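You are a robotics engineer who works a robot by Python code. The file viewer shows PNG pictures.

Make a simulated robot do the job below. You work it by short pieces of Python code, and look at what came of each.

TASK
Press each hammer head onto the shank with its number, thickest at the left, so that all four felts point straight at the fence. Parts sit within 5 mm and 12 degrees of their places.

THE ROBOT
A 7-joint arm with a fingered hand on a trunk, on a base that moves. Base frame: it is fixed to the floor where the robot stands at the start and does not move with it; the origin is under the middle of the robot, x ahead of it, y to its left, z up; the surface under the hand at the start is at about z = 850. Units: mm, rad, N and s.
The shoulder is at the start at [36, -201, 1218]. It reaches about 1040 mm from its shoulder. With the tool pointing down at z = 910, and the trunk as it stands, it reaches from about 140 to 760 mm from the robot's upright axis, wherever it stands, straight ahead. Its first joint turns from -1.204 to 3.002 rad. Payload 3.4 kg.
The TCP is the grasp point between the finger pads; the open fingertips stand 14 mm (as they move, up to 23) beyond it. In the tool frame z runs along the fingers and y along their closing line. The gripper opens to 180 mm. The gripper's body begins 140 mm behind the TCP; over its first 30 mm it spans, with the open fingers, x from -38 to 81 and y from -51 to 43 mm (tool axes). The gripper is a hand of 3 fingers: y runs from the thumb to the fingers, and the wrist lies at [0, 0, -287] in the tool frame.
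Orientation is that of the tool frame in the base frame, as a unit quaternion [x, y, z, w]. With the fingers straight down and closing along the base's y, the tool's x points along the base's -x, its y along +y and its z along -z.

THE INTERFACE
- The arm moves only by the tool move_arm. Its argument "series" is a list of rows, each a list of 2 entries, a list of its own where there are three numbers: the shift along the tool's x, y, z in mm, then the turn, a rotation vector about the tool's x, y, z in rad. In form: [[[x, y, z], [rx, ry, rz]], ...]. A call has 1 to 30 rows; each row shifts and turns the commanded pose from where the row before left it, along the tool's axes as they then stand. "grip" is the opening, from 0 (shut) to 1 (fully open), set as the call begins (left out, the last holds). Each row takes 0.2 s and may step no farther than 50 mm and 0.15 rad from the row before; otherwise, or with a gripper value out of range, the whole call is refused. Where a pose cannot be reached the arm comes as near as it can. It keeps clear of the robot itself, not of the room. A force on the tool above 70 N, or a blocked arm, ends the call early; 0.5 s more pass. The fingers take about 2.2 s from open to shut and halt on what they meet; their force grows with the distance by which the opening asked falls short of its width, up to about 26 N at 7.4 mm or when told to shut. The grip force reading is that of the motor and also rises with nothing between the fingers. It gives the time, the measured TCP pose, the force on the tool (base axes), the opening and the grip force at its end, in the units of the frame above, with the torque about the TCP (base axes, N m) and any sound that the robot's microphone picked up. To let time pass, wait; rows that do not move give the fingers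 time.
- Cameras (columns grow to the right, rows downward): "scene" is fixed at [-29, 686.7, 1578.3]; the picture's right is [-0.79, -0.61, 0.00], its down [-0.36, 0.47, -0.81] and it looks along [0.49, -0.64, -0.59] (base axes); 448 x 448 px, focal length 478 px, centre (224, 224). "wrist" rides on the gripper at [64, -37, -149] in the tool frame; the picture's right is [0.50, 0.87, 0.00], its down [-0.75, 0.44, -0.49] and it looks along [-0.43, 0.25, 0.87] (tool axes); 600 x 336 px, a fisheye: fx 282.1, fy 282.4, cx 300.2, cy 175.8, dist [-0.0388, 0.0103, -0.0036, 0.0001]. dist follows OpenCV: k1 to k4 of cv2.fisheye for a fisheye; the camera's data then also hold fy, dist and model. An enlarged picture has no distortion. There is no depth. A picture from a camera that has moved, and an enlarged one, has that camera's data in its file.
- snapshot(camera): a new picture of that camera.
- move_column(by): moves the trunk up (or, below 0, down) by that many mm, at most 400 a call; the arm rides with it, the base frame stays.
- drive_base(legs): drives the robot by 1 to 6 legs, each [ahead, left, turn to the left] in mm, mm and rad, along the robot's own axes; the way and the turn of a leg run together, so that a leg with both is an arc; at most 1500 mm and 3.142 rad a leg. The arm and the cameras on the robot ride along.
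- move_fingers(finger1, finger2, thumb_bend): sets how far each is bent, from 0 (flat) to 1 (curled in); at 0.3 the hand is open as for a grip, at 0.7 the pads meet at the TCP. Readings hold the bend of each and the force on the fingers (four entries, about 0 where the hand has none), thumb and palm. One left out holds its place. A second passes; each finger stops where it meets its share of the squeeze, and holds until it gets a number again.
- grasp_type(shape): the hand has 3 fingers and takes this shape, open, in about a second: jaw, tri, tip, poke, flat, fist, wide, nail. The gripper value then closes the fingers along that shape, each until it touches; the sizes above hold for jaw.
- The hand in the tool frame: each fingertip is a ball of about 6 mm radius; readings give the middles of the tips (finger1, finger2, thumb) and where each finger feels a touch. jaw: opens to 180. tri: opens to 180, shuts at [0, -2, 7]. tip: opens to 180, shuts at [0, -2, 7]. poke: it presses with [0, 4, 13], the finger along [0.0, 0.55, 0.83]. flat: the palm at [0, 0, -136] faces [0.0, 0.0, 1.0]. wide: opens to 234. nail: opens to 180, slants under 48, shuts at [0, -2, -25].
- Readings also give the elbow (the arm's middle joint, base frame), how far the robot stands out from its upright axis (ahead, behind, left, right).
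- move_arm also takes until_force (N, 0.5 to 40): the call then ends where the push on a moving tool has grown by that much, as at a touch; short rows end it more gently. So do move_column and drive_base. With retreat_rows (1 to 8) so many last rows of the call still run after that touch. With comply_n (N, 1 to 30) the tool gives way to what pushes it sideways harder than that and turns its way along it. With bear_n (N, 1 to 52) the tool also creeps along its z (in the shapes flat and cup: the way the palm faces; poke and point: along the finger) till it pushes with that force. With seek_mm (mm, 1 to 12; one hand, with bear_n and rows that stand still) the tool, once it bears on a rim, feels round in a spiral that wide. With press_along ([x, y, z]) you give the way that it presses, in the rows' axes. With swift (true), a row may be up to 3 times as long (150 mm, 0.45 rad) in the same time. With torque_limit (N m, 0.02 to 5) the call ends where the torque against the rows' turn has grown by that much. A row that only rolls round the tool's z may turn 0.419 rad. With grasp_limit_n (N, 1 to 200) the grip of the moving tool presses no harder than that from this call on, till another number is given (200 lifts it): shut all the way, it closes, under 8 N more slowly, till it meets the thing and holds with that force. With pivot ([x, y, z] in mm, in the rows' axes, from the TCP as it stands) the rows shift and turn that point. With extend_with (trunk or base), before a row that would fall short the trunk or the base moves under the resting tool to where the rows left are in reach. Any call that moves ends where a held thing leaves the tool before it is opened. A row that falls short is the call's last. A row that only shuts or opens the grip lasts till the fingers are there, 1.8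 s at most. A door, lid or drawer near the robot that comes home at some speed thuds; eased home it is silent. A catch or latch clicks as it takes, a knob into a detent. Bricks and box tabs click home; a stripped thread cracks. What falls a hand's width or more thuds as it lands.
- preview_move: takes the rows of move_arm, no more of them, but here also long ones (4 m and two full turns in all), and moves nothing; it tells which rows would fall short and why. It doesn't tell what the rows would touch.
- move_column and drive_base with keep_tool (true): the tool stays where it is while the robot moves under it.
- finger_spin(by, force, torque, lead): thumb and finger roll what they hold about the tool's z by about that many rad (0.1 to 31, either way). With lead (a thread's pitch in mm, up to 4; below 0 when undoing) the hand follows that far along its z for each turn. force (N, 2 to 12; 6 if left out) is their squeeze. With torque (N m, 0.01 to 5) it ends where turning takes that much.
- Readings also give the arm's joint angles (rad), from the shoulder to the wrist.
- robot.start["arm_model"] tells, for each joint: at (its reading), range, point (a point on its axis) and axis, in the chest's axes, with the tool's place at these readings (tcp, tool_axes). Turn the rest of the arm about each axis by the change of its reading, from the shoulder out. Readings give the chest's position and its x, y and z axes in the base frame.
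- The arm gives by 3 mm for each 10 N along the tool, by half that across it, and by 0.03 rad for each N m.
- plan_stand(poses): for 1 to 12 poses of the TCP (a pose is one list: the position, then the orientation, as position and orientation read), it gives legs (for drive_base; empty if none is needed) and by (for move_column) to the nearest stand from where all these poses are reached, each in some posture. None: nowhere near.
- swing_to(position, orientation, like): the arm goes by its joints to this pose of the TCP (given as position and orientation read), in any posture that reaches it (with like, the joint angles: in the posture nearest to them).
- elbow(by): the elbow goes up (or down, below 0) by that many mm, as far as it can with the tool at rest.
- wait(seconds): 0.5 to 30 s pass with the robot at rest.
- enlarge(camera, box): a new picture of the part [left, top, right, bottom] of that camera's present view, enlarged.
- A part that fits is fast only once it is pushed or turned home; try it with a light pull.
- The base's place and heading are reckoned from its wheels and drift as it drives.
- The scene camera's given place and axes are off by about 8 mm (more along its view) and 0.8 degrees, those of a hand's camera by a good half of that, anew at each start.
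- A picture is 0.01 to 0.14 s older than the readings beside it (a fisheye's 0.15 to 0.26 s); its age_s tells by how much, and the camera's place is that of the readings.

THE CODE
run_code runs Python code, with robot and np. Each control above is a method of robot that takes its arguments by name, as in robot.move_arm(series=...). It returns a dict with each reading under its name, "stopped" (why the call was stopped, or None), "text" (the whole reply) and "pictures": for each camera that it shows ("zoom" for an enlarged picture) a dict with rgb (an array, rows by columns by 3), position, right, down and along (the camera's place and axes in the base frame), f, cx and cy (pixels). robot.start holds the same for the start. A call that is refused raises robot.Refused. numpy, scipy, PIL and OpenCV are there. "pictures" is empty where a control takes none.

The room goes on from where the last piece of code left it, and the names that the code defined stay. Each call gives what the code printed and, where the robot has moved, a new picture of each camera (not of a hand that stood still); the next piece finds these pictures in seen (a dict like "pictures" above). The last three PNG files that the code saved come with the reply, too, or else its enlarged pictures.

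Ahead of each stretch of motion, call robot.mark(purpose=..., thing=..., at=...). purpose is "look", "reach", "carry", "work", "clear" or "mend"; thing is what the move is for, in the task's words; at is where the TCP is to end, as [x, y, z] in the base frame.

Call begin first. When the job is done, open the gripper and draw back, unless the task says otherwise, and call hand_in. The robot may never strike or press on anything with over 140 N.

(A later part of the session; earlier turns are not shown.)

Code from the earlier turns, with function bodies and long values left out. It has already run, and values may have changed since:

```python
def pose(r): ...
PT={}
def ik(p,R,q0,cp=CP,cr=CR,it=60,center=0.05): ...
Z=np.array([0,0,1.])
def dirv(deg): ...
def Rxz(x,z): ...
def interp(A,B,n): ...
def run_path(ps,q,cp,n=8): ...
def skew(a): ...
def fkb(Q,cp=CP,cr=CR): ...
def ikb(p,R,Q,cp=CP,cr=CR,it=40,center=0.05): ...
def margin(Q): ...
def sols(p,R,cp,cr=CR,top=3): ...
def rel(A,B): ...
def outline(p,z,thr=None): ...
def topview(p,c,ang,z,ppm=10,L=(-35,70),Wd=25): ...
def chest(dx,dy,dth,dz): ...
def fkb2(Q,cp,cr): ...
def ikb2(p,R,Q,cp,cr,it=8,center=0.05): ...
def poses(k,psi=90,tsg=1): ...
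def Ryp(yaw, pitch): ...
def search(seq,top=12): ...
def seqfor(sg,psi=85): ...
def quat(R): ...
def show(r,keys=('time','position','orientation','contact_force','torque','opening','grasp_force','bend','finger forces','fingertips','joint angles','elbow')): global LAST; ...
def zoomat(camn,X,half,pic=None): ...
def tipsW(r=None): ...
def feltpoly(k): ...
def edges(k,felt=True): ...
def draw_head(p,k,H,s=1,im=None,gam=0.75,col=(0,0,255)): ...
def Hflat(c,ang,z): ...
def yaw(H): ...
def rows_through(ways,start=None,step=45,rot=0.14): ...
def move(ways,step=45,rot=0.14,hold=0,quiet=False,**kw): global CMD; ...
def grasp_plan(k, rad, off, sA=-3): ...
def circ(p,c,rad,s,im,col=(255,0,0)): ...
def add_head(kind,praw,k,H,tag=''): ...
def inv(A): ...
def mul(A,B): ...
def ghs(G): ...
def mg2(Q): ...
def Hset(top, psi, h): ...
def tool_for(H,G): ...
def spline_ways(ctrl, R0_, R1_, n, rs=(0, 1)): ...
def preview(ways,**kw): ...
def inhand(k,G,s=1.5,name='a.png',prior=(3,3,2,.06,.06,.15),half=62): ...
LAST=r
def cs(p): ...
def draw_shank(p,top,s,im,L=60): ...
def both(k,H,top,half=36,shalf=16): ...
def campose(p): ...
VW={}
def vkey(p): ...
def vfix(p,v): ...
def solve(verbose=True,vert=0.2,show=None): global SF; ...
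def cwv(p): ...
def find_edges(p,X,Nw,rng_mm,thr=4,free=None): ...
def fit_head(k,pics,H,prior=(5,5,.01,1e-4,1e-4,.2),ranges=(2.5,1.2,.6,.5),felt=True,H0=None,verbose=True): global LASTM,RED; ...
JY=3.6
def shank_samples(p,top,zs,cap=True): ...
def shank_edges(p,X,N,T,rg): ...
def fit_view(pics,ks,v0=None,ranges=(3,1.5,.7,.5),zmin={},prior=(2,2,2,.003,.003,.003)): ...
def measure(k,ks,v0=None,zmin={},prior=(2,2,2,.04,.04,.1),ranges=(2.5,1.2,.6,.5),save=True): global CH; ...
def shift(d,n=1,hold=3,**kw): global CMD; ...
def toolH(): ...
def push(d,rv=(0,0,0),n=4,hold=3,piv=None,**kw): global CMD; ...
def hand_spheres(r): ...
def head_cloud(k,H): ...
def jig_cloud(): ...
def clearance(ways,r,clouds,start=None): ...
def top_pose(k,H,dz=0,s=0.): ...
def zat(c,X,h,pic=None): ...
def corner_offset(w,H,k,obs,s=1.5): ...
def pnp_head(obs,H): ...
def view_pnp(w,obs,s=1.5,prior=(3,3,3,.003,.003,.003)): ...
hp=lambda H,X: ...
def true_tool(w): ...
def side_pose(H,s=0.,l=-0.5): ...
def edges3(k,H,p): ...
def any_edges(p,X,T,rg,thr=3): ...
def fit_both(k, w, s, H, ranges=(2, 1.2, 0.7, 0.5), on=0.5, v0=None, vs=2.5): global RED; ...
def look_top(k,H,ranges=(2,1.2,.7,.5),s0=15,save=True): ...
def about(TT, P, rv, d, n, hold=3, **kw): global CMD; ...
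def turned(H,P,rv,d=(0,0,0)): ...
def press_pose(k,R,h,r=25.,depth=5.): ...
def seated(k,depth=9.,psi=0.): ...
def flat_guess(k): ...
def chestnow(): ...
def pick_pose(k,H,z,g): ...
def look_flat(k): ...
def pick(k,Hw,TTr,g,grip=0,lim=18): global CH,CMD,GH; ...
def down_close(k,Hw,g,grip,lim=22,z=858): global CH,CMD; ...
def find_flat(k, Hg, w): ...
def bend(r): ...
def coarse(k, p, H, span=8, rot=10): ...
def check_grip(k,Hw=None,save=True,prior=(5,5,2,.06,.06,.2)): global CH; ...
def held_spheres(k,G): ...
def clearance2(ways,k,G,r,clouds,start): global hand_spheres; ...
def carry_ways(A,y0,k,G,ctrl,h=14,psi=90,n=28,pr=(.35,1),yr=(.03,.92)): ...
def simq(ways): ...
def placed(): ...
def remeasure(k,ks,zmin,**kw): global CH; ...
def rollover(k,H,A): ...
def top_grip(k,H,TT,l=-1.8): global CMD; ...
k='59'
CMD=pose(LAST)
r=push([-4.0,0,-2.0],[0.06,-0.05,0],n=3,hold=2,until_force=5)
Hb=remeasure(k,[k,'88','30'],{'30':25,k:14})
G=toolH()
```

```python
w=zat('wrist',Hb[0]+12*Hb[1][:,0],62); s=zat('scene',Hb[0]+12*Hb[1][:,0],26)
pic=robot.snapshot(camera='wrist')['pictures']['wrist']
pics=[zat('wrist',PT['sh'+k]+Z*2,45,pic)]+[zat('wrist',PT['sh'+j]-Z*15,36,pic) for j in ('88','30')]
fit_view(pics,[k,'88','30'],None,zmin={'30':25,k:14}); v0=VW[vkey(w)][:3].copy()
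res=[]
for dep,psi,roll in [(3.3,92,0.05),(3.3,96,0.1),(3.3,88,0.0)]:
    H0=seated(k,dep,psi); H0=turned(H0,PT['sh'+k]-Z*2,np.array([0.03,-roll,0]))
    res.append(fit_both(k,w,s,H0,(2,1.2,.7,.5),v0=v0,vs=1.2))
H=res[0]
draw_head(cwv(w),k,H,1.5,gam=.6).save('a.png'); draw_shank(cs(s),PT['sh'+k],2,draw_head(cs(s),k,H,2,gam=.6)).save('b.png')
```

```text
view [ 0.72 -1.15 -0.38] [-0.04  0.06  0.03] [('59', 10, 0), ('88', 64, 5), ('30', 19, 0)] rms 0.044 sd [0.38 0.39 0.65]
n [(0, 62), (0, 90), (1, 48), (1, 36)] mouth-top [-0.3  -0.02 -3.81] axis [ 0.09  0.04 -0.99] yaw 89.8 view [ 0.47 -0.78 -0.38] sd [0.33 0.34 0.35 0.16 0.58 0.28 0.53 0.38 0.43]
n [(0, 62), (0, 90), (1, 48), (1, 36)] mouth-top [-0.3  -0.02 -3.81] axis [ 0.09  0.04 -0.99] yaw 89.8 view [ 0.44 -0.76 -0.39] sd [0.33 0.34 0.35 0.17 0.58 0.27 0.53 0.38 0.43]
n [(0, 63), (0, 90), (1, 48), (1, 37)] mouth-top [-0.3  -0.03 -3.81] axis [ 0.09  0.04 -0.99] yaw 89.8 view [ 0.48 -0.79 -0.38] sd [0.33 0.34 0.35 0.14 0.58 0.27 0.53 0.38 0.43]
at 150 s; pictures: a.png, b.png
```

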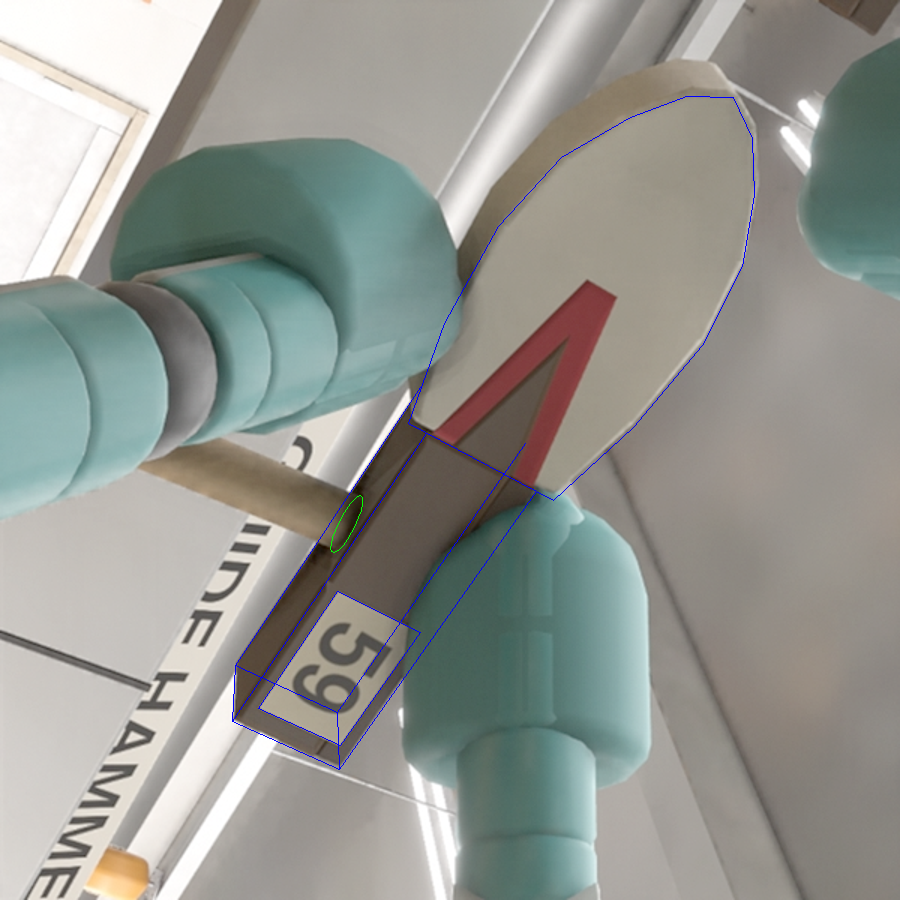

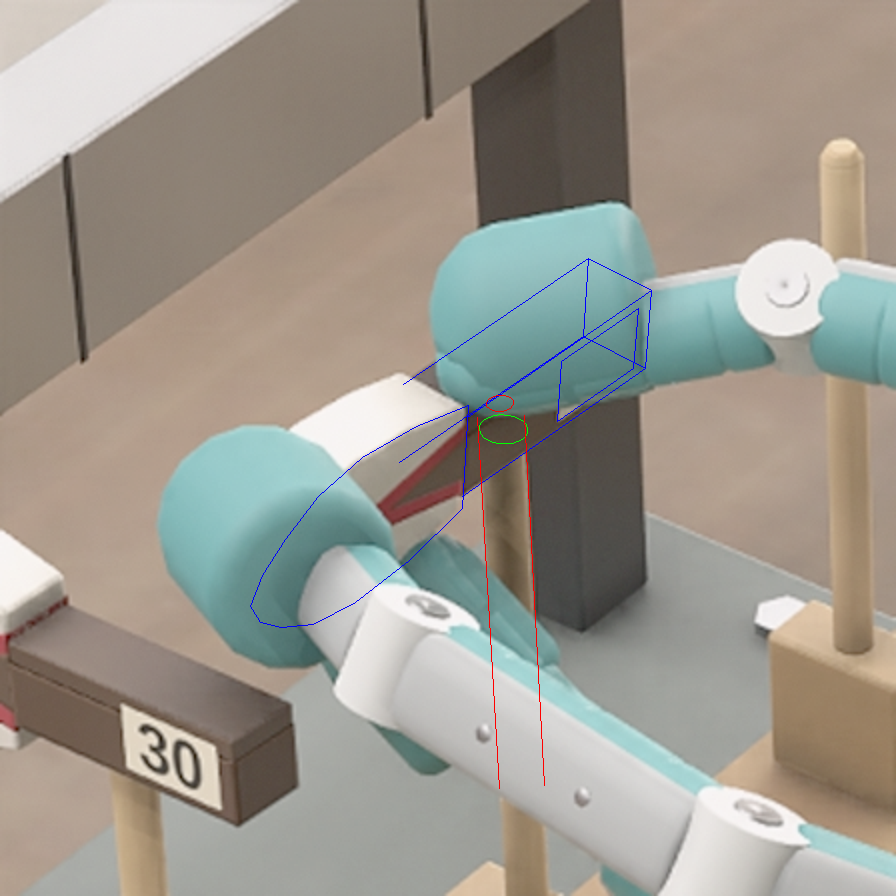

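```python
def look_side(k,H,ks,zmin,ranges=(2,1.2,.7,.5)):
    w=zat('wrist',H[0]+12*H[1][:,0],62); s=zat('scene',H[0]+12*H[1][:,0],26)
    pic=robot.snapshot(camera='wrist')['pictures']['wrist']
    pics=[zat('wrist',PT['sh'+k]+Z*2,45,pic)]+[zat('wrist',PT['sh'+j]-Z*15,36,pic) for j in ks if j!=k]
    fit_view(pics,ks,None,zmin=zmin); v0=VW[vkey(w)][:3].copy()
    H=fit_both(k,w,s,H,ranges,v0=v0,vs=1.2); TT=true_tool(w)
    tw=np.array(LAST['fingertips'])@TT[1].T+TT[0]; print('tool',TT[0],'tips in head',[H[1].T@(t-H[0]) for t in tw])
    draw_head(cwv(w),k,H,1.5,gam=.6).save('a.png'); draw_shank(cs(s),PT['sh'+k],2,draw_head(cs(s),k,H,2,gam=.6)).save('b.png')
    return H,TT
CH=mul(inv(campose(cwv(w))),H)
robot.mark(purpose='work',thing='hammer head 59',at=[534,99.5,991.5])
r=push([0.7,0,-1.6],[0.02,0,0],n=2,hold=2,until_force=3)
Hb,TT=look_side(k,seated(k,4.1,89),[k,'88','30'],{'30':25,k:14})
```

```text
stopped: None | time: 151.2 ; position: [533.0, 100.4, 990.9] ; contact_force: [-0.7, -1.4, 6.4] ; torque: [-0.16, -0.04, 0.0] ; grasp_force: 5.6 ; finger forces: [0.0, 8.3, 0.1, 0.1, 2.4, 0.1] ; fingertips: [[29.6, 17.4, 7.2], [-15.7, 9.3, 9.8], [0.1, -14.4, 8.3]]
  extra {'mean force': [-0.85, -1.0, 5.85], 'touch': [None, [-16.9, 6.2, 10.6], [1.3, -9.0, 9.0]], "joints allow a turn about the tool's z of": [0.698, -5.411]}
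view [-1.24 -0.17  0.54] [-0.06  0.03 -0.01] [('59', 12, 0), ('88', 66, 5), ('30', 18, 0)] rms 0.058 sd [0.37 0.37 0.66]
n [(0, 60), (0, 89), (1, 47), (1, 36)] mouth-top [ 0.08 -0.17 -4.33] axis [ 0.1   0.05 -0.99] yaw 90.3 view [-0.83 -0.25  0.46] sd [0.34 0.35 0.36 0.14 0.6  0.26 0.53 0.39 0.43]
tool [533.91 100.33 990.85] tips in head [array([ 53.32, -14.44,   9.37]), array([ 7.99, -8.65,  3.39]), array([22.65, 15.81,  4.16])]
at 151 s; pictures: scene, wrist, a.png, b.png
```

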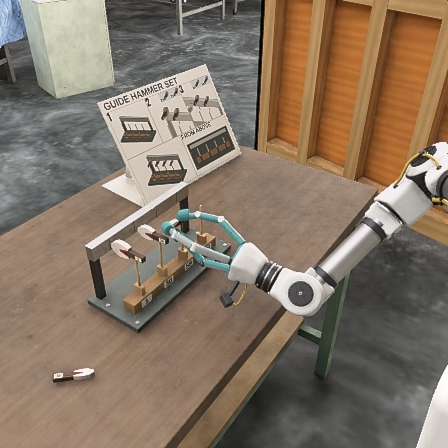

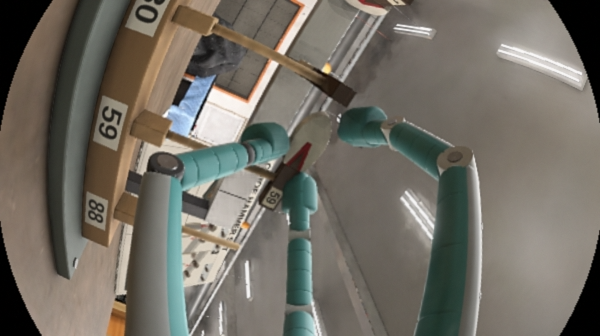

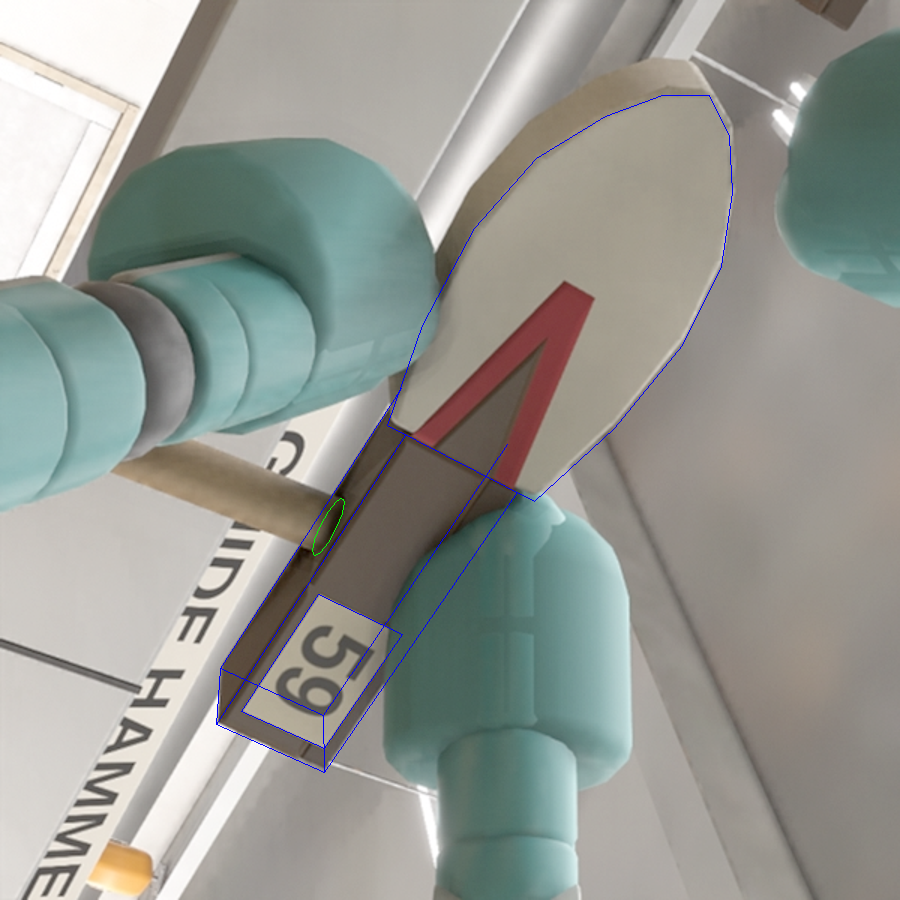

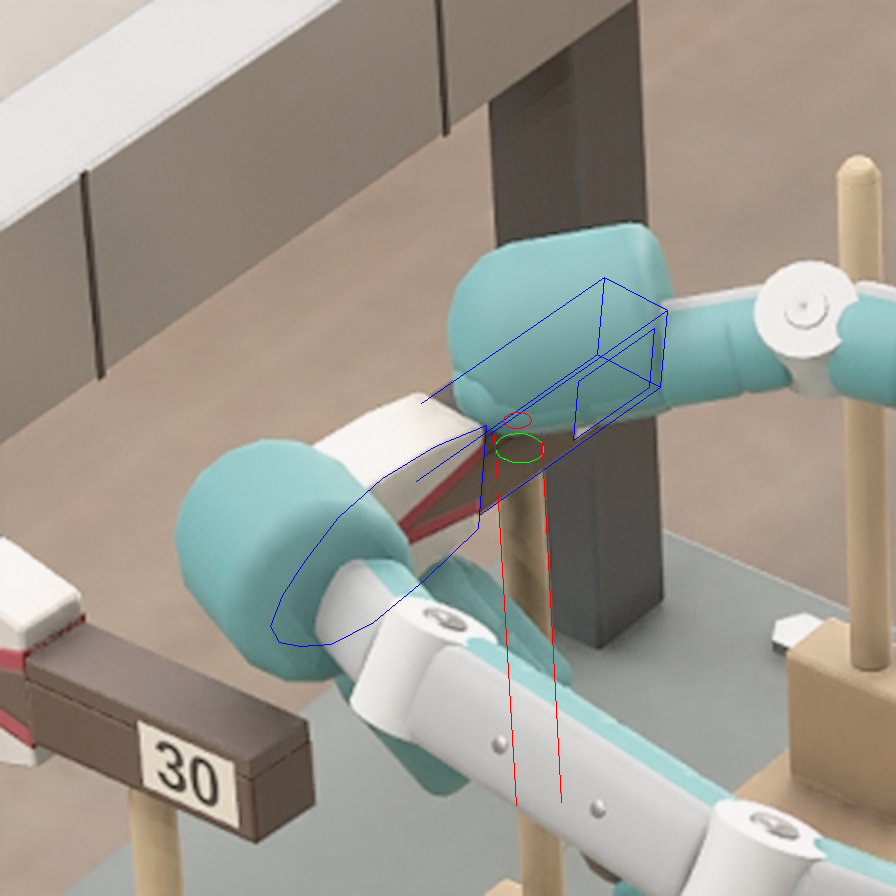

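```python
robot.mark(purpose='clear',thing='hammer head 59',at=[534,99,992])
r=push([1.2,0,3.4],[-0.17,0,0],n=3,hold=2,piv=np.array([-16.,5.5,10.]))
Hb,TT=look_side(k,Hb,[k,'88','30'],{'30':25,k:14},ranges=(3,2,1.2,.7,.5))
```

```text
stopped: None | time: 152.4 ; position: [533.2, 99.9, 990.9] ; contact_force: [-0.7, 1.8, 3.3] ; torque: [-0.08, -0.06, 0.01] ; grasp_force: 4.3 ; finger forces: [0.1, 6.2, 0.0, 0.0, 2.2, 0.0] ; fingertips: [[29.6, 17.4, 7.2], [-17.1, 7.2, 9.8], [0.1, -14.4, 8.3]]
  extra {'mean force': [-1.39, 0.92, 3.26], 'touch': [None, [-15.5, 3.7, 9.6], [0.3, -9.5, 9.3]], "joints allow a turn about the tool's z of": [0.873, -5.236]}
view [-0.88  1.94 -1.12] [ 0.08 -0.    0.07] [('59', 4, 0), ('88', 51, 5), ('30', 19, 0)] rms 0.064 sd [0.37 0.46 0.64]
n [(0, 69), (0, 91), (1, 57), (1, 49)] mouth-top [-0.09 -0.5  -4.26] axis [ 0.08  0.01 -1.  ] yaw 89.4 view [-0.69  1.53 -0.48] sd [0.33 0.33 0.34 0.12 0.53 0.17 0.52 0.37 0.41]
tool [533.72  99.78 990.5 ] tips in head [array([ 54.83, -10.2 ,  10.86]), array([ 7.6 , -8.71,  3.17]), array([20.58, 15.67,  4.51])]
at 152 s; pictures: scene, wrist, a.png, b.png
```

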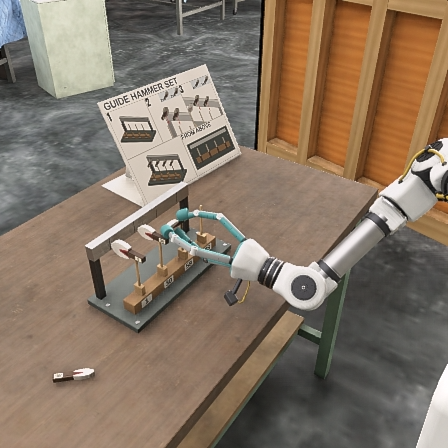

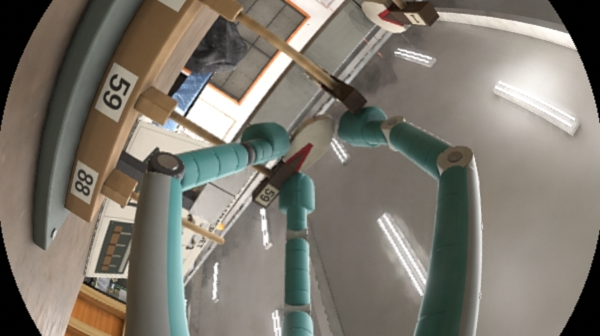

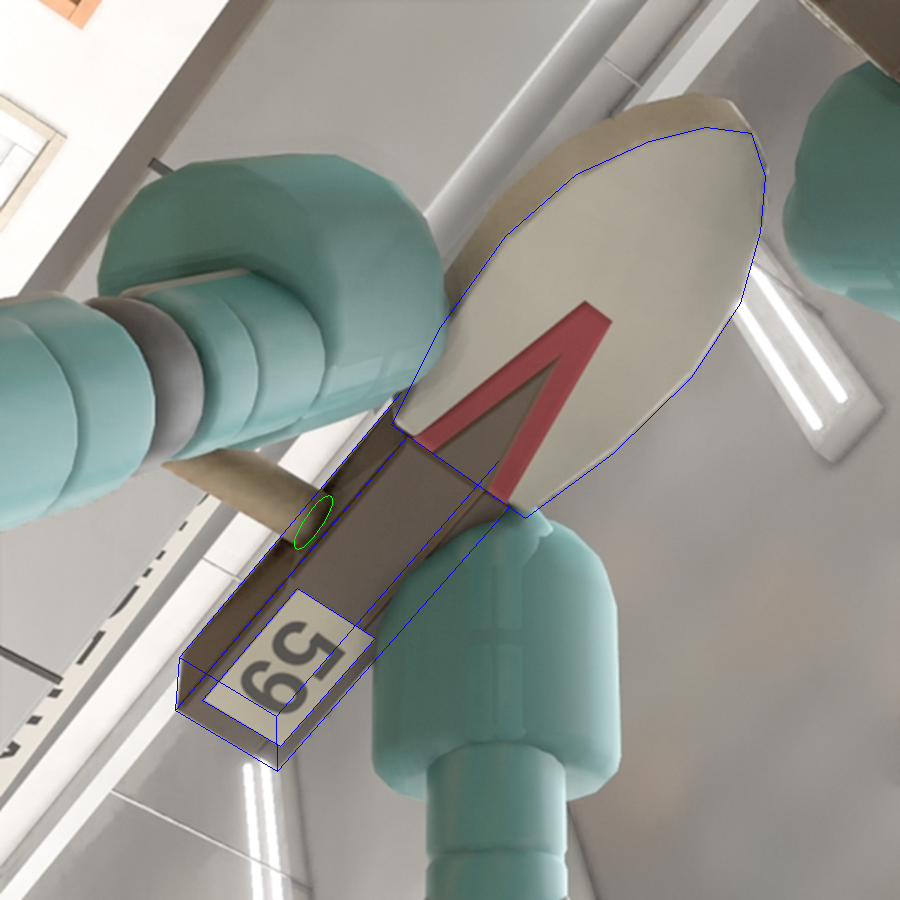

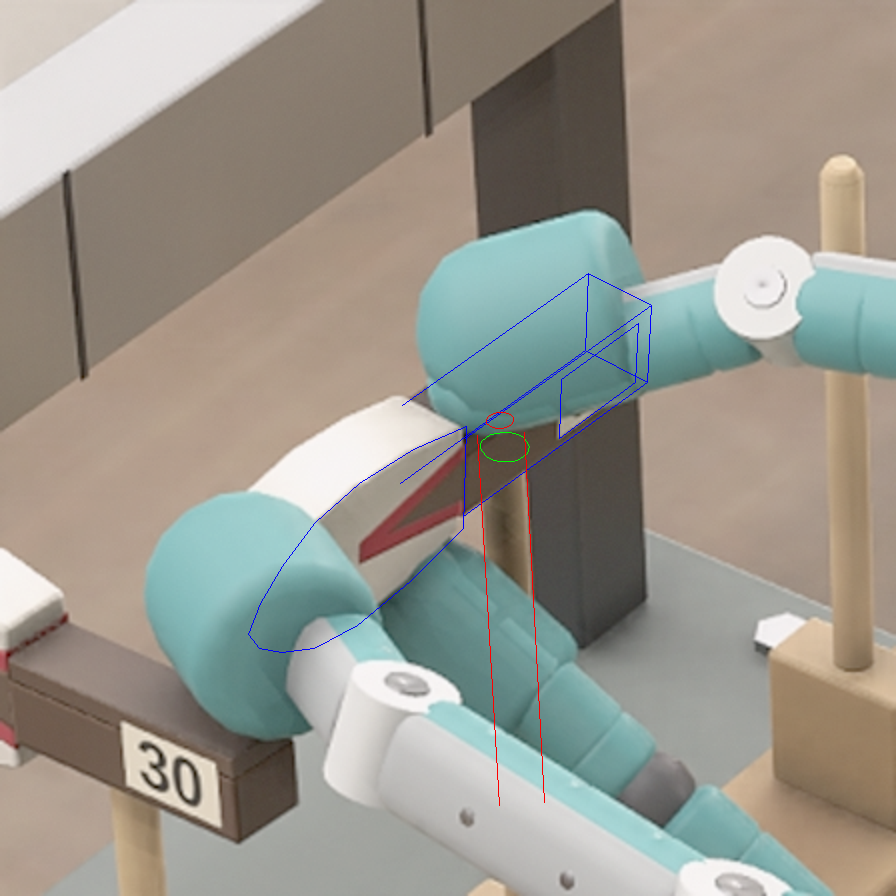

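```python
r=robot.move_arm(series=[[[0,0,0],[0,0,0]],[list(map(float,CMD[1].T@np.array([0,0,4.5]))),[0,0,0]]]+[[[0,0,0],[0,0,0]]]*2,grip=0.30); show(r,('time','position','contact_force','grasp_force','finger forces','fingertips','joint angles'))
Hb,TT=look_side(k,Hb,[k,'88','30'],{'30':25,k:14},ranges=(3,2,1.2,.7,.5))
ways=rollover(k,Hb,TT)
clearance(ways,36,{'this':head_cloud(k,Hb),'heads':placed(),'jig':jig_cloud()},TT); simq(ways)
rows=rows_through(ways,start=TT); print(len(rows)); print(robot.preview_move(series=rows)['text'])
```

```text
stopped: None | time: 154.6 ; position: [535.2, 97.7, 994.5] ; contact_force: [0.7, -0.2, -0.3] ; grasp_force: 0.1 ; finger forces: [0.0, 0.0, 0.0, 0.0, 0.0, 0.0] ; fingertips: [[29.3, 16.5, 7.7], [-29.9, 17.4, 7.5], [0.3, -34.5, 7.5]] ; joint angles: [1.288, 1.061, -2.091, 1.979, -1.051, -1.22, 2.161]
  extra {'mean force': [-0.18, 0.23, -0.08], "joints allow a turn about the tool's z of": [0.873, -5.236]}
view [-1.74  0.57 -0.58] [-0.04  0.04 -0.04] [('59', 22, 0), ('88', 69, 5), ('30', 24, 0)] rms 0.058 sd [0.29 0.36 0.63]
n [(0, 81), (0, 91), (1, 84), (1, 89)] mouth-top [-0.   -0.3  -4.35] axis [ 0.09  0.02 -1.  ] yaw 89.5 view [-1.66  0.32 -0.63] sd [0.31 0.33 0.32 0.09 0.36 0.1  0.5  0.36 0.39]
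tool [535.42  98.45 993.49] tips in head [array([ 52.94, -12.23,   8.22]), array([ -4.9 , -23.78,   3.07]), array([15.63, 32.64,  2.17])]
this [5, 11, 14, 16, 17, 19, 20, 22, 24, 24, 23, 22, 20, 18, 16]
heads [3, 3, 7, 12, 17, 23, 28, 32, 35, 35, 33, 31, 28, 24, 22]
jig [0, 5, 12, 19, 25, 30, 32, 34, 35, 35, 36, 37, 38, 38, 35]
table [38, 48, 75, 90, 100, 108, 118, 127, 135, 142, 149, 154, 159, 162, 160]
[[   1.21    1.09   -2.01    1.98   -1.09   -1.19    2.16  115.71 -232.23 1123.8     0.  ]
 [   1.26    1.21   -1.85    2.31   -0.44   -1.05    1.7    84.41 -254.25 1152.17    0.  ]
 [   1.53    1.17   -1.72    2.4     0.46   -1.18    1.33  112.52 -246.68 1197.21    0.  ]
 [   1.75    1.     -1.61    2.16    1.19   -1.36    1.08  167.31 -211.63 1246.13    0.  ]
 [   1.85    0.76   -1.64    1.7     1.65   -1.56    0.86  227.17 -148.04 1284.74    0.  ]]
15
every row is in reach
fingertips at the last pose, as now bent (base frame): [[567.0, 110.0, 1020.0], [571.0, 50.0, 1020.0], [518.0, 77.0, 1021.0]]
at 155 s; pictures: scene, wrist, a.png, b.png
```

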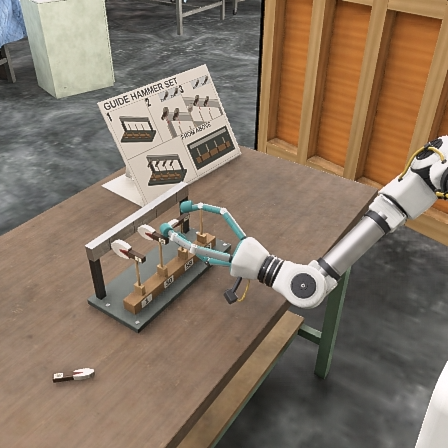

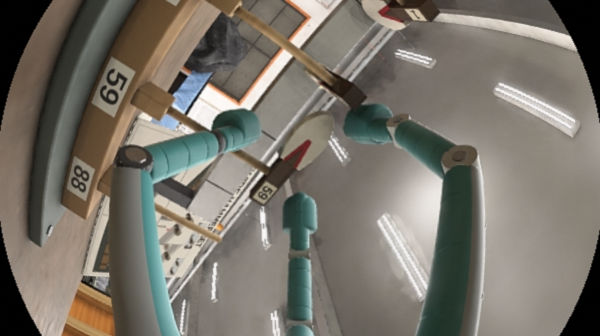

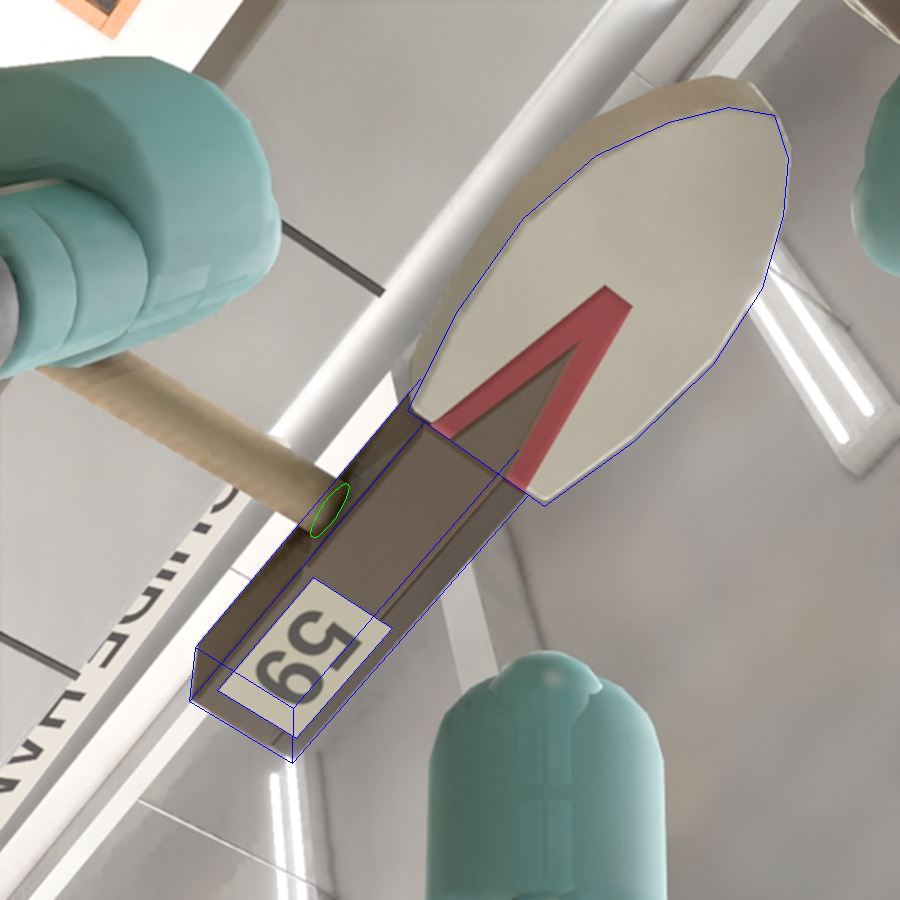

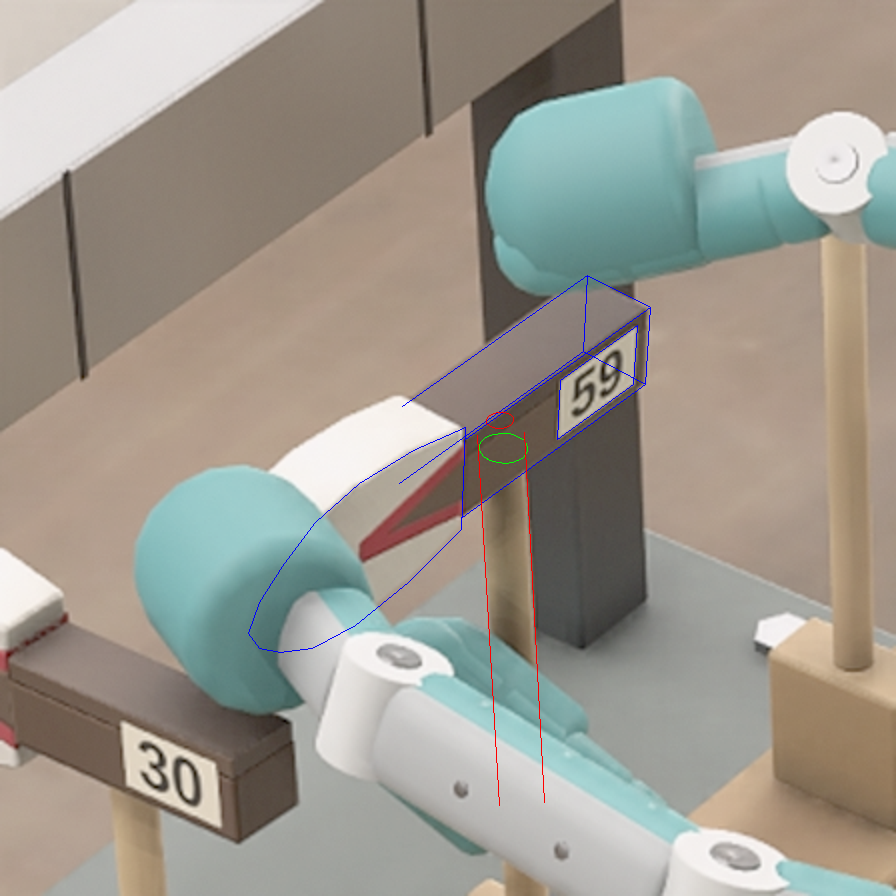

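```python
A=(TT[0]+np.array([0,1.0,1.5]),TT[1]); ways=rollover(k,Hb,A)
clearance(ways,34,{'this':head_cloud(k,Hb),'heads':placed(),'jig':jig_cloud()},TT)
robot.mark(purpose='reach',thing='hammer head 59',at=[float(x) for x in top_pose(k,Hb)[0]])
CMD=TT; r=move(ways,hold=3)
Ht,TT=look_top(k,Hb,ranges=(3,2,1.2,.7,.5))
```

```text
this [4, 11, 13, 15, 17, 19, 20, 22, 24, 24, 23, 22, 20, 17, 15]
heads [3, 4, 8, 12, 18, 23, 29, 33, 36, 36, 34, 32, 29, 26, 24]
jig [0, 6, 13, 19, 25, 29, 32, 33, 33, 34, 35, 36, 37, 37, 33]
table [40, 50, 77, 92, 103, 111, 121, 129, 137, 144, 150, 155, 159, 162, 160]
stopped: None | time: 158.3 ; position: [552.5, 78.6, 1027.3] ; orientation: [0.689, 0.725, 0.001, 0.0] ; contact_force: [1.0, 0.2, 0.1] ; torque: [0.01, 0.02, -0.01] ; opening: 53.8 ; grasp_force: 0.1 ; bend: [0.58, 0.58, 0.58] ; finger forces: [0.1, 0.0, 0.0, 0.0, 0.0, 0.0] ; fingertips: [[29.3, 16.5, 7.7], [-28.9, 17.0, 8.3], [0.3, -34.5, 7.5]] ; joint angles: [1.99, 0.663, -1.857, 1.559, 1.855, -1.522, 0.791] ; elbow: [240.0, -114.6, 1329.4]
  extra {'mean force': [-0.17, 0.14, -0.32], "joints allow a turn about the tool's z of": [2.269, -3.665]}
n [(0, 90), (1, 126), (1, 79)] mouth-top [-0.14 -0.12 -4.16] axis [ 0.09  0.02 -0.99] yaw 89.6 view [-0.7  -1.97  0.81] sd [0.35 0.35 0.36 0.22 0.39 0.18 0.44 0.6  1.33]
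tool [ 552.17   78.86 1027.08] [552.5, 78.6, 1027.3]
tips in head [array([ 29.7 , -23.42, -22.57]), array([-28.5 , -23.68, -23.  ]), array([  0.8 , -28.77,  28.2 ])]
at 158 s; pictures: scene, wrist, a.png, b.png
```

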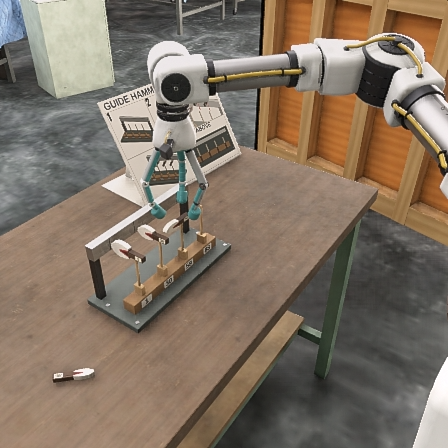

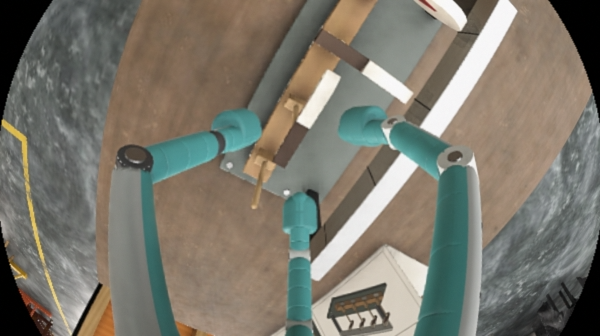

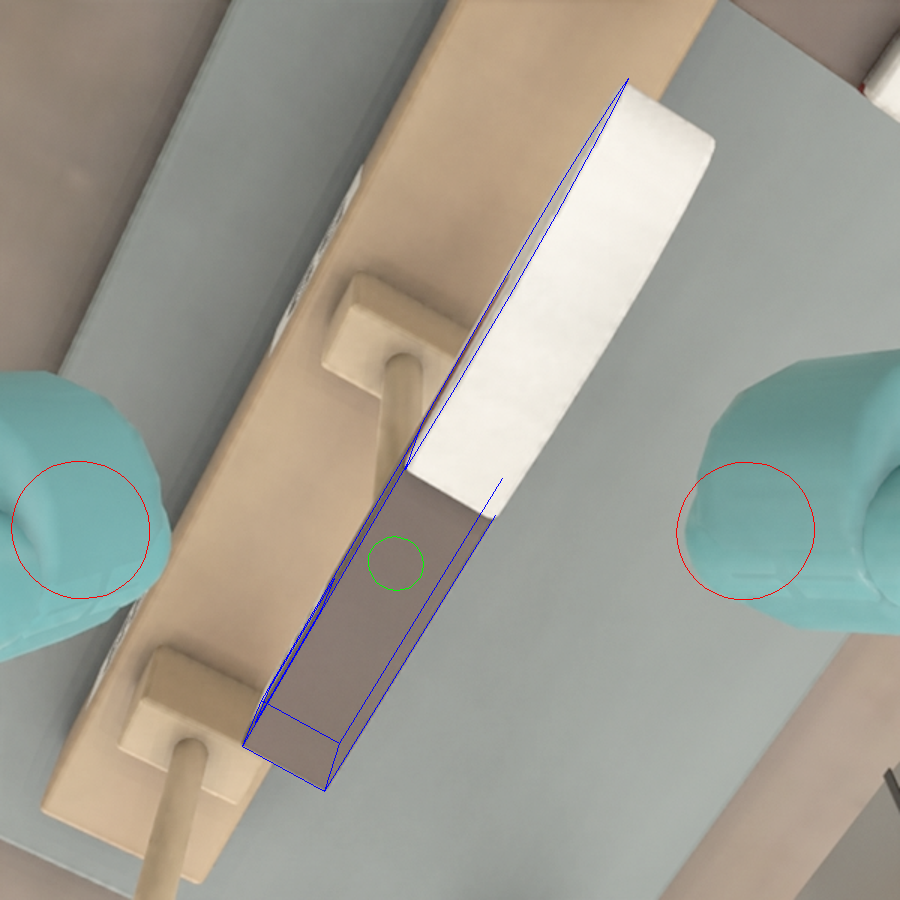

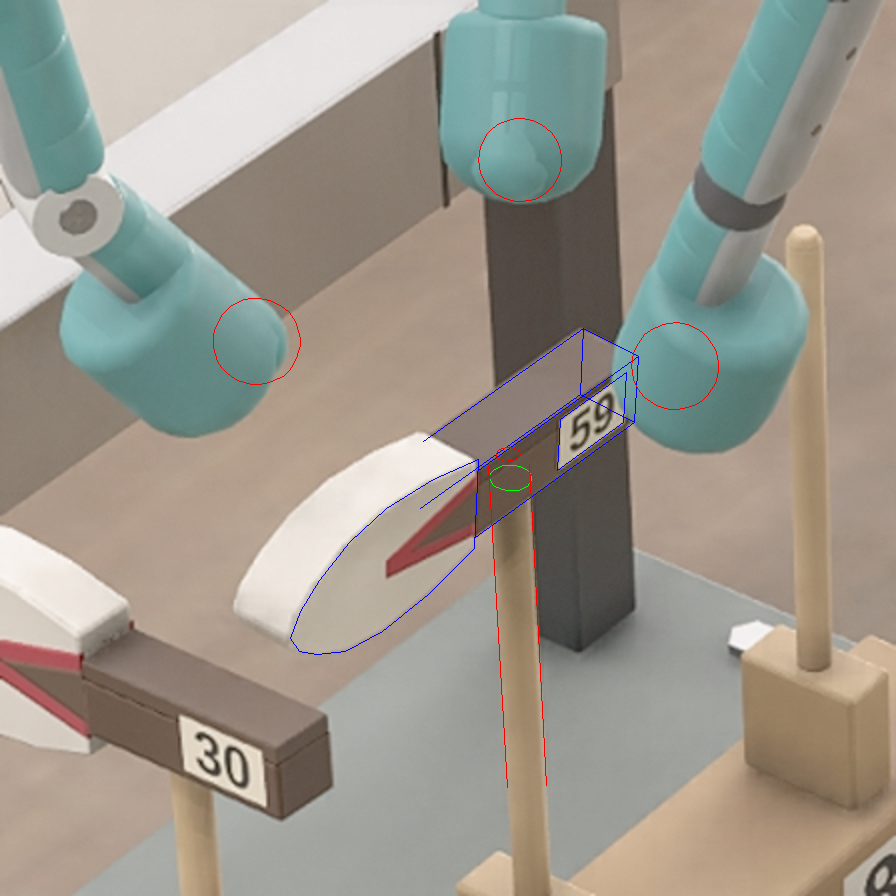

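```python
Ht,TT=top_grip(k,seated(k,4.2,yaw(Ht)-JY),TT)
```

```text
[ 553.71   79.26 1002.31] [555.8, 78.3, 1003.6]
stopped: None | time: 161.4 ; position: [556.0, 78.1, 1003.4] ; contact_force: [0.9, -0.6, 1.3] ; torque: [0.0, -0.02, 0.03] ; grasp_force: 6.8 ; finger forces: [0.0, 7.2, 0.1, 0.0, 4.7, 0.0] ; fingertips: [[5.3, 2.9, 6.3], [-3.3, 2.5, 7.9], [-0.3, -16.8, 7.2]]
  extra {'mean force': [0.21, -0.12, -0.09], 'touch': [None, [-2.2, 0.1, 8.3], [0.3, -11.9, 6.5]], "joints allow a turn about the tool's z of": [2.269, -3.665]}
n [(0, 75), (1, 81), (1, 43)] mouth-top [-0.07 -0.08 -4.46] axis [ 0.06  0.03 -1.  ] yaw 89.1 view [ 1.18 -1.34  0.97] sd [0.37 0.37 0.42 0.52 0.64 0.27 0.46 0.65 1.37]
tool [ 555.6    79.07 1002.97] [556.0, 78.1, 1003.4]
tips in head [array([ 5.39, -2.73, -9.99]), array([-3.24, -1.31, -9.55]), array([-0.34, -3.13,  9.69])]
at 161 s; pictures: scene, wrist, a.png, b.png
```

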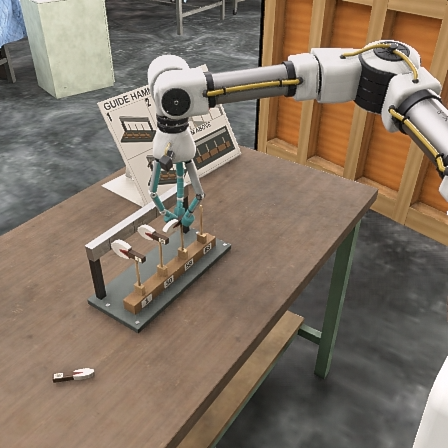

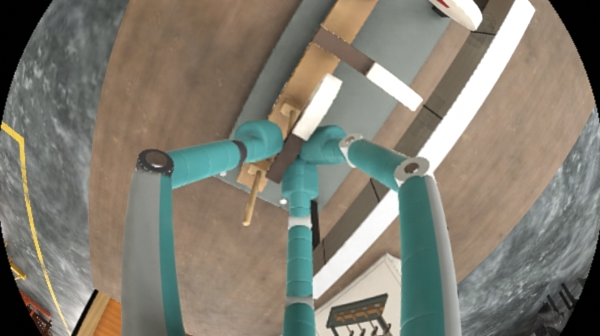

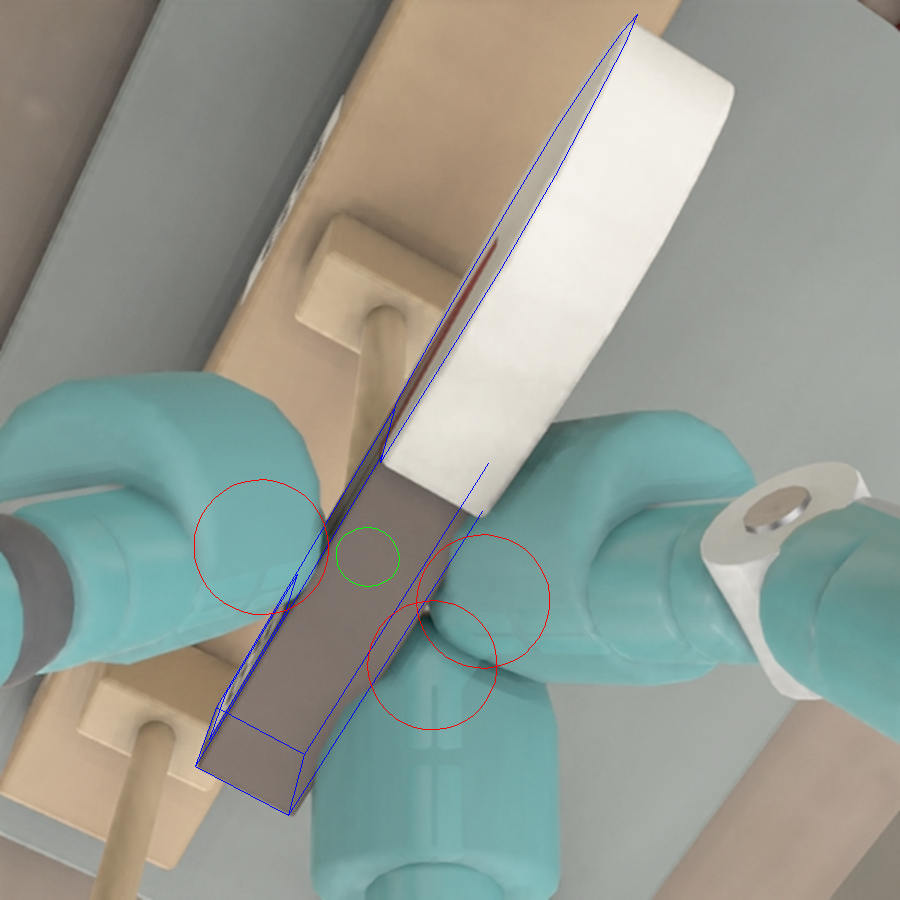

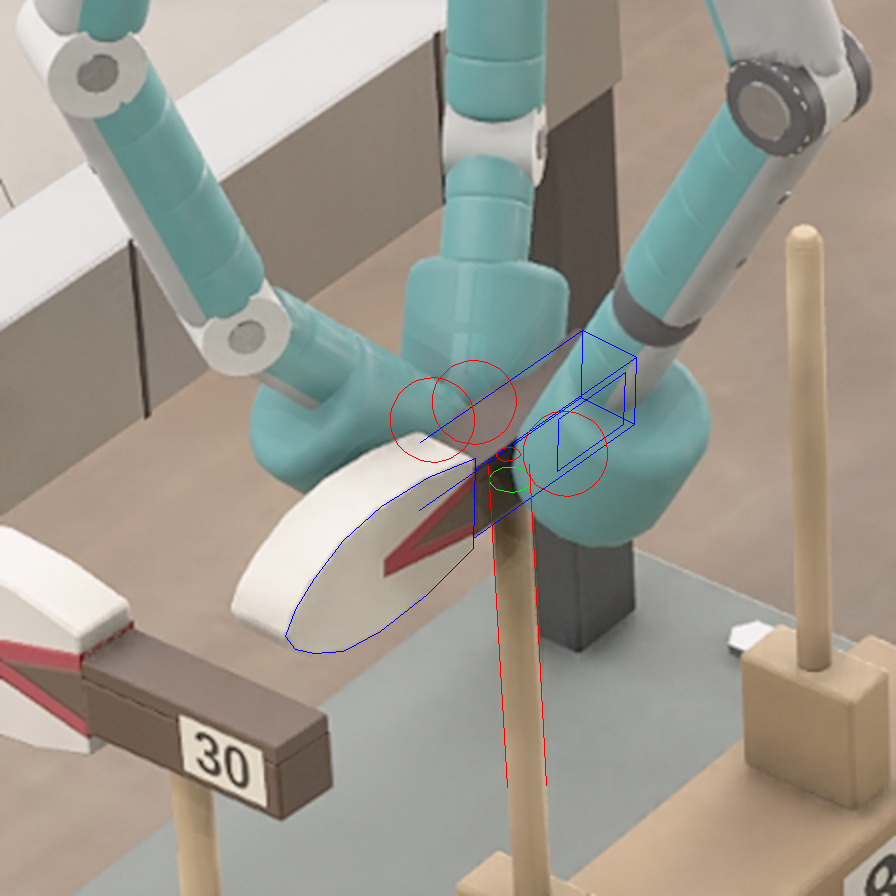

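```python
P=PT['sh'+k]-Z*2
robot.mark(purpose='work',thing='hammer head 59',at=[549.4,74,993])
rv=np.array([0,0,-np.radians(yaw(Ht)-JY+0.5)])
r=about(TT,P,rv,[0,1.0,-2.5],12,grip=0,grasp_limit_n=12,until_force=10)
Ht,TT=look_top(k,turned(Ht,P,rv*.98),ranges=(3,2,1.2,.7,.5))
```

```text
stopped: None | time: 164.6 ; position: [547.8, 72.7, 1002.3] ; contact_force: [1.1, -3.8, 3.5] ; torque: [-0.02, 0.0, 0.01] ; grasp_force: 11.9 ; finger forces: [0.1, 0.0, 0.1, 0.0, 10.1, 0.0] ; fingertips: [[5.8, 3.1, 6.8], [-2.4, 2.5, 7.7], [0.7, -15.1, 5.9]] ; joint angles: [2.044, 0.654, -2.004, 1.59, 1.894, -1.41, 2.347]
  extra {'mean force': [1.53, -3.45, 2.97], 'touch': [None, None, [1.4, -10.7, 5.6]], "joints allow a turn about the tool's z of": [0.698, -5.236]}
n [(0, 64), (1, 50), (1, 55)] mouth-top [-0.    0.   -4.02] axis [ 0.01 -0.03 -1.  ] yaw 7.4 view [ 0.81  0.56 -1.4 ] sd [0.34 0.35 0.36 0.61 0.23 0.2  0.68 0.47 1.31]
tool [ 548.22   73.29 1001.2 ] [547.8, 72.7, 1002.3]
tips in head [array([ 3.42, -0.42, -9.53]), array([-4.63,  0.38, -7.81]), array([ 0.82, -1.81,  9.16])]
at 165 s; pictures: scene, wrist, a.png, b.png
```

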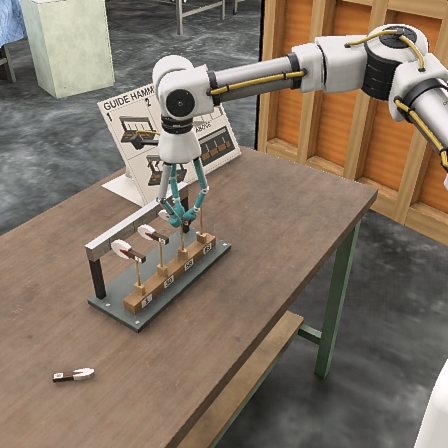

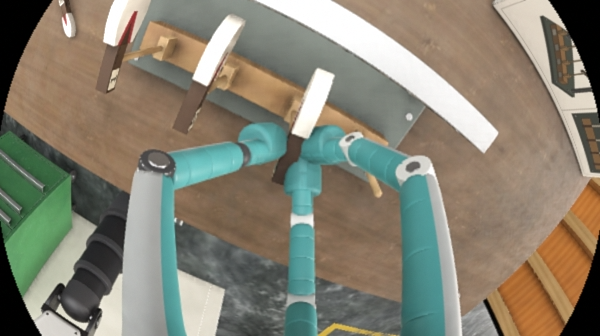

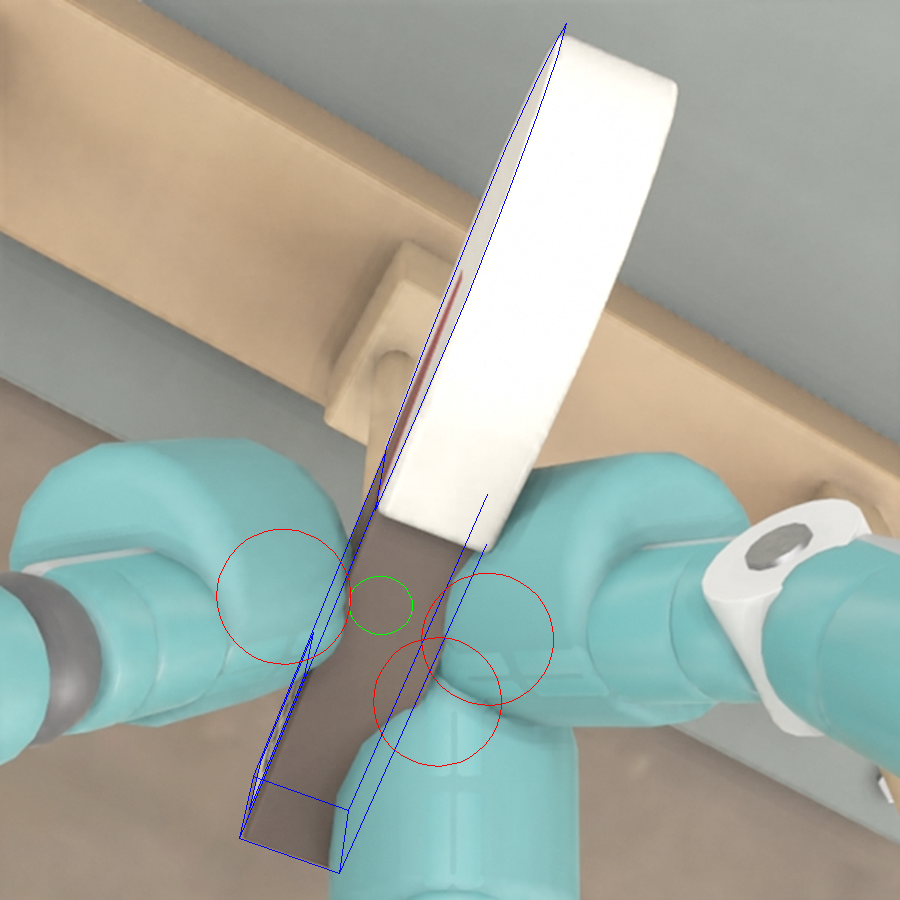

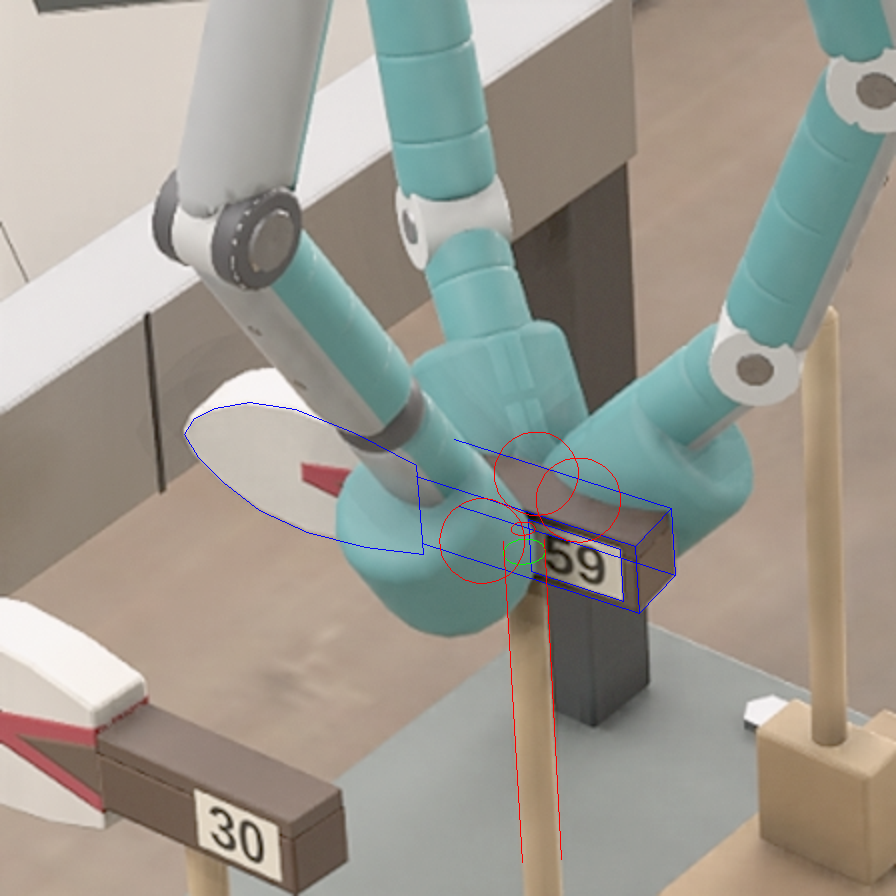

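```python
rv=np.array([0,0,-np.radians(6.3)])
r=about(TT,P,rv,[0.4,-0.9,0],2,hold=2,grip=0,grasp_limit_n=14)
Ht,TT=look_top(k,turned(Ht,P,rv))
```

```text
stopped: None | time: 165.5 ; position: [547.3, 72.8, 1002.3] ; contact_force: [1.5, -2.2, 0.8] ; torque: [-0.01, 0.0, 0.04] ; grasp_force: 14.3 ; finger forces: [0.0, 0.1, 0.0, 0.0, 12.5, 0.1] ; fingertips: [[5.8, 3.1, 6.8], [-3.4, 4.2, 6.6], [0.7, -15.1, 5.9]] ; joint angles: [2.047, 0.653, -2.009, 1.59, 1.897, -1.408, 2.45]
  extra {'mean force': [0.6, -2.38, 1.83], 'touch': [None, None, [0.0, -10.8, 5.3]], "joints allow a turn about the tool's z of": [0.524, -5.411]}
n [(0, 70), (1, 33), (1, 48)] mouth-top [ 0.    0.03 -4.09] axis [-0.  0. -1.] yaw 2.2 view [-0.11  1.16 -1.26] sd [0.34 0.34 0.35 0.65 0.24 0.19 0.69 0.44 1.3 ]
tool [ 547.89   73.43 1001.46] [547.3, 72.8, 1002.3]
tips in head [array([ 3.47, -1.11, -9.37]), array([-5.79, -1.26, -9.1 ]), array([ 1.09, -1.84,  9.39])]
at 166 s; pictures: scene, wrist, a.png, b.png
```

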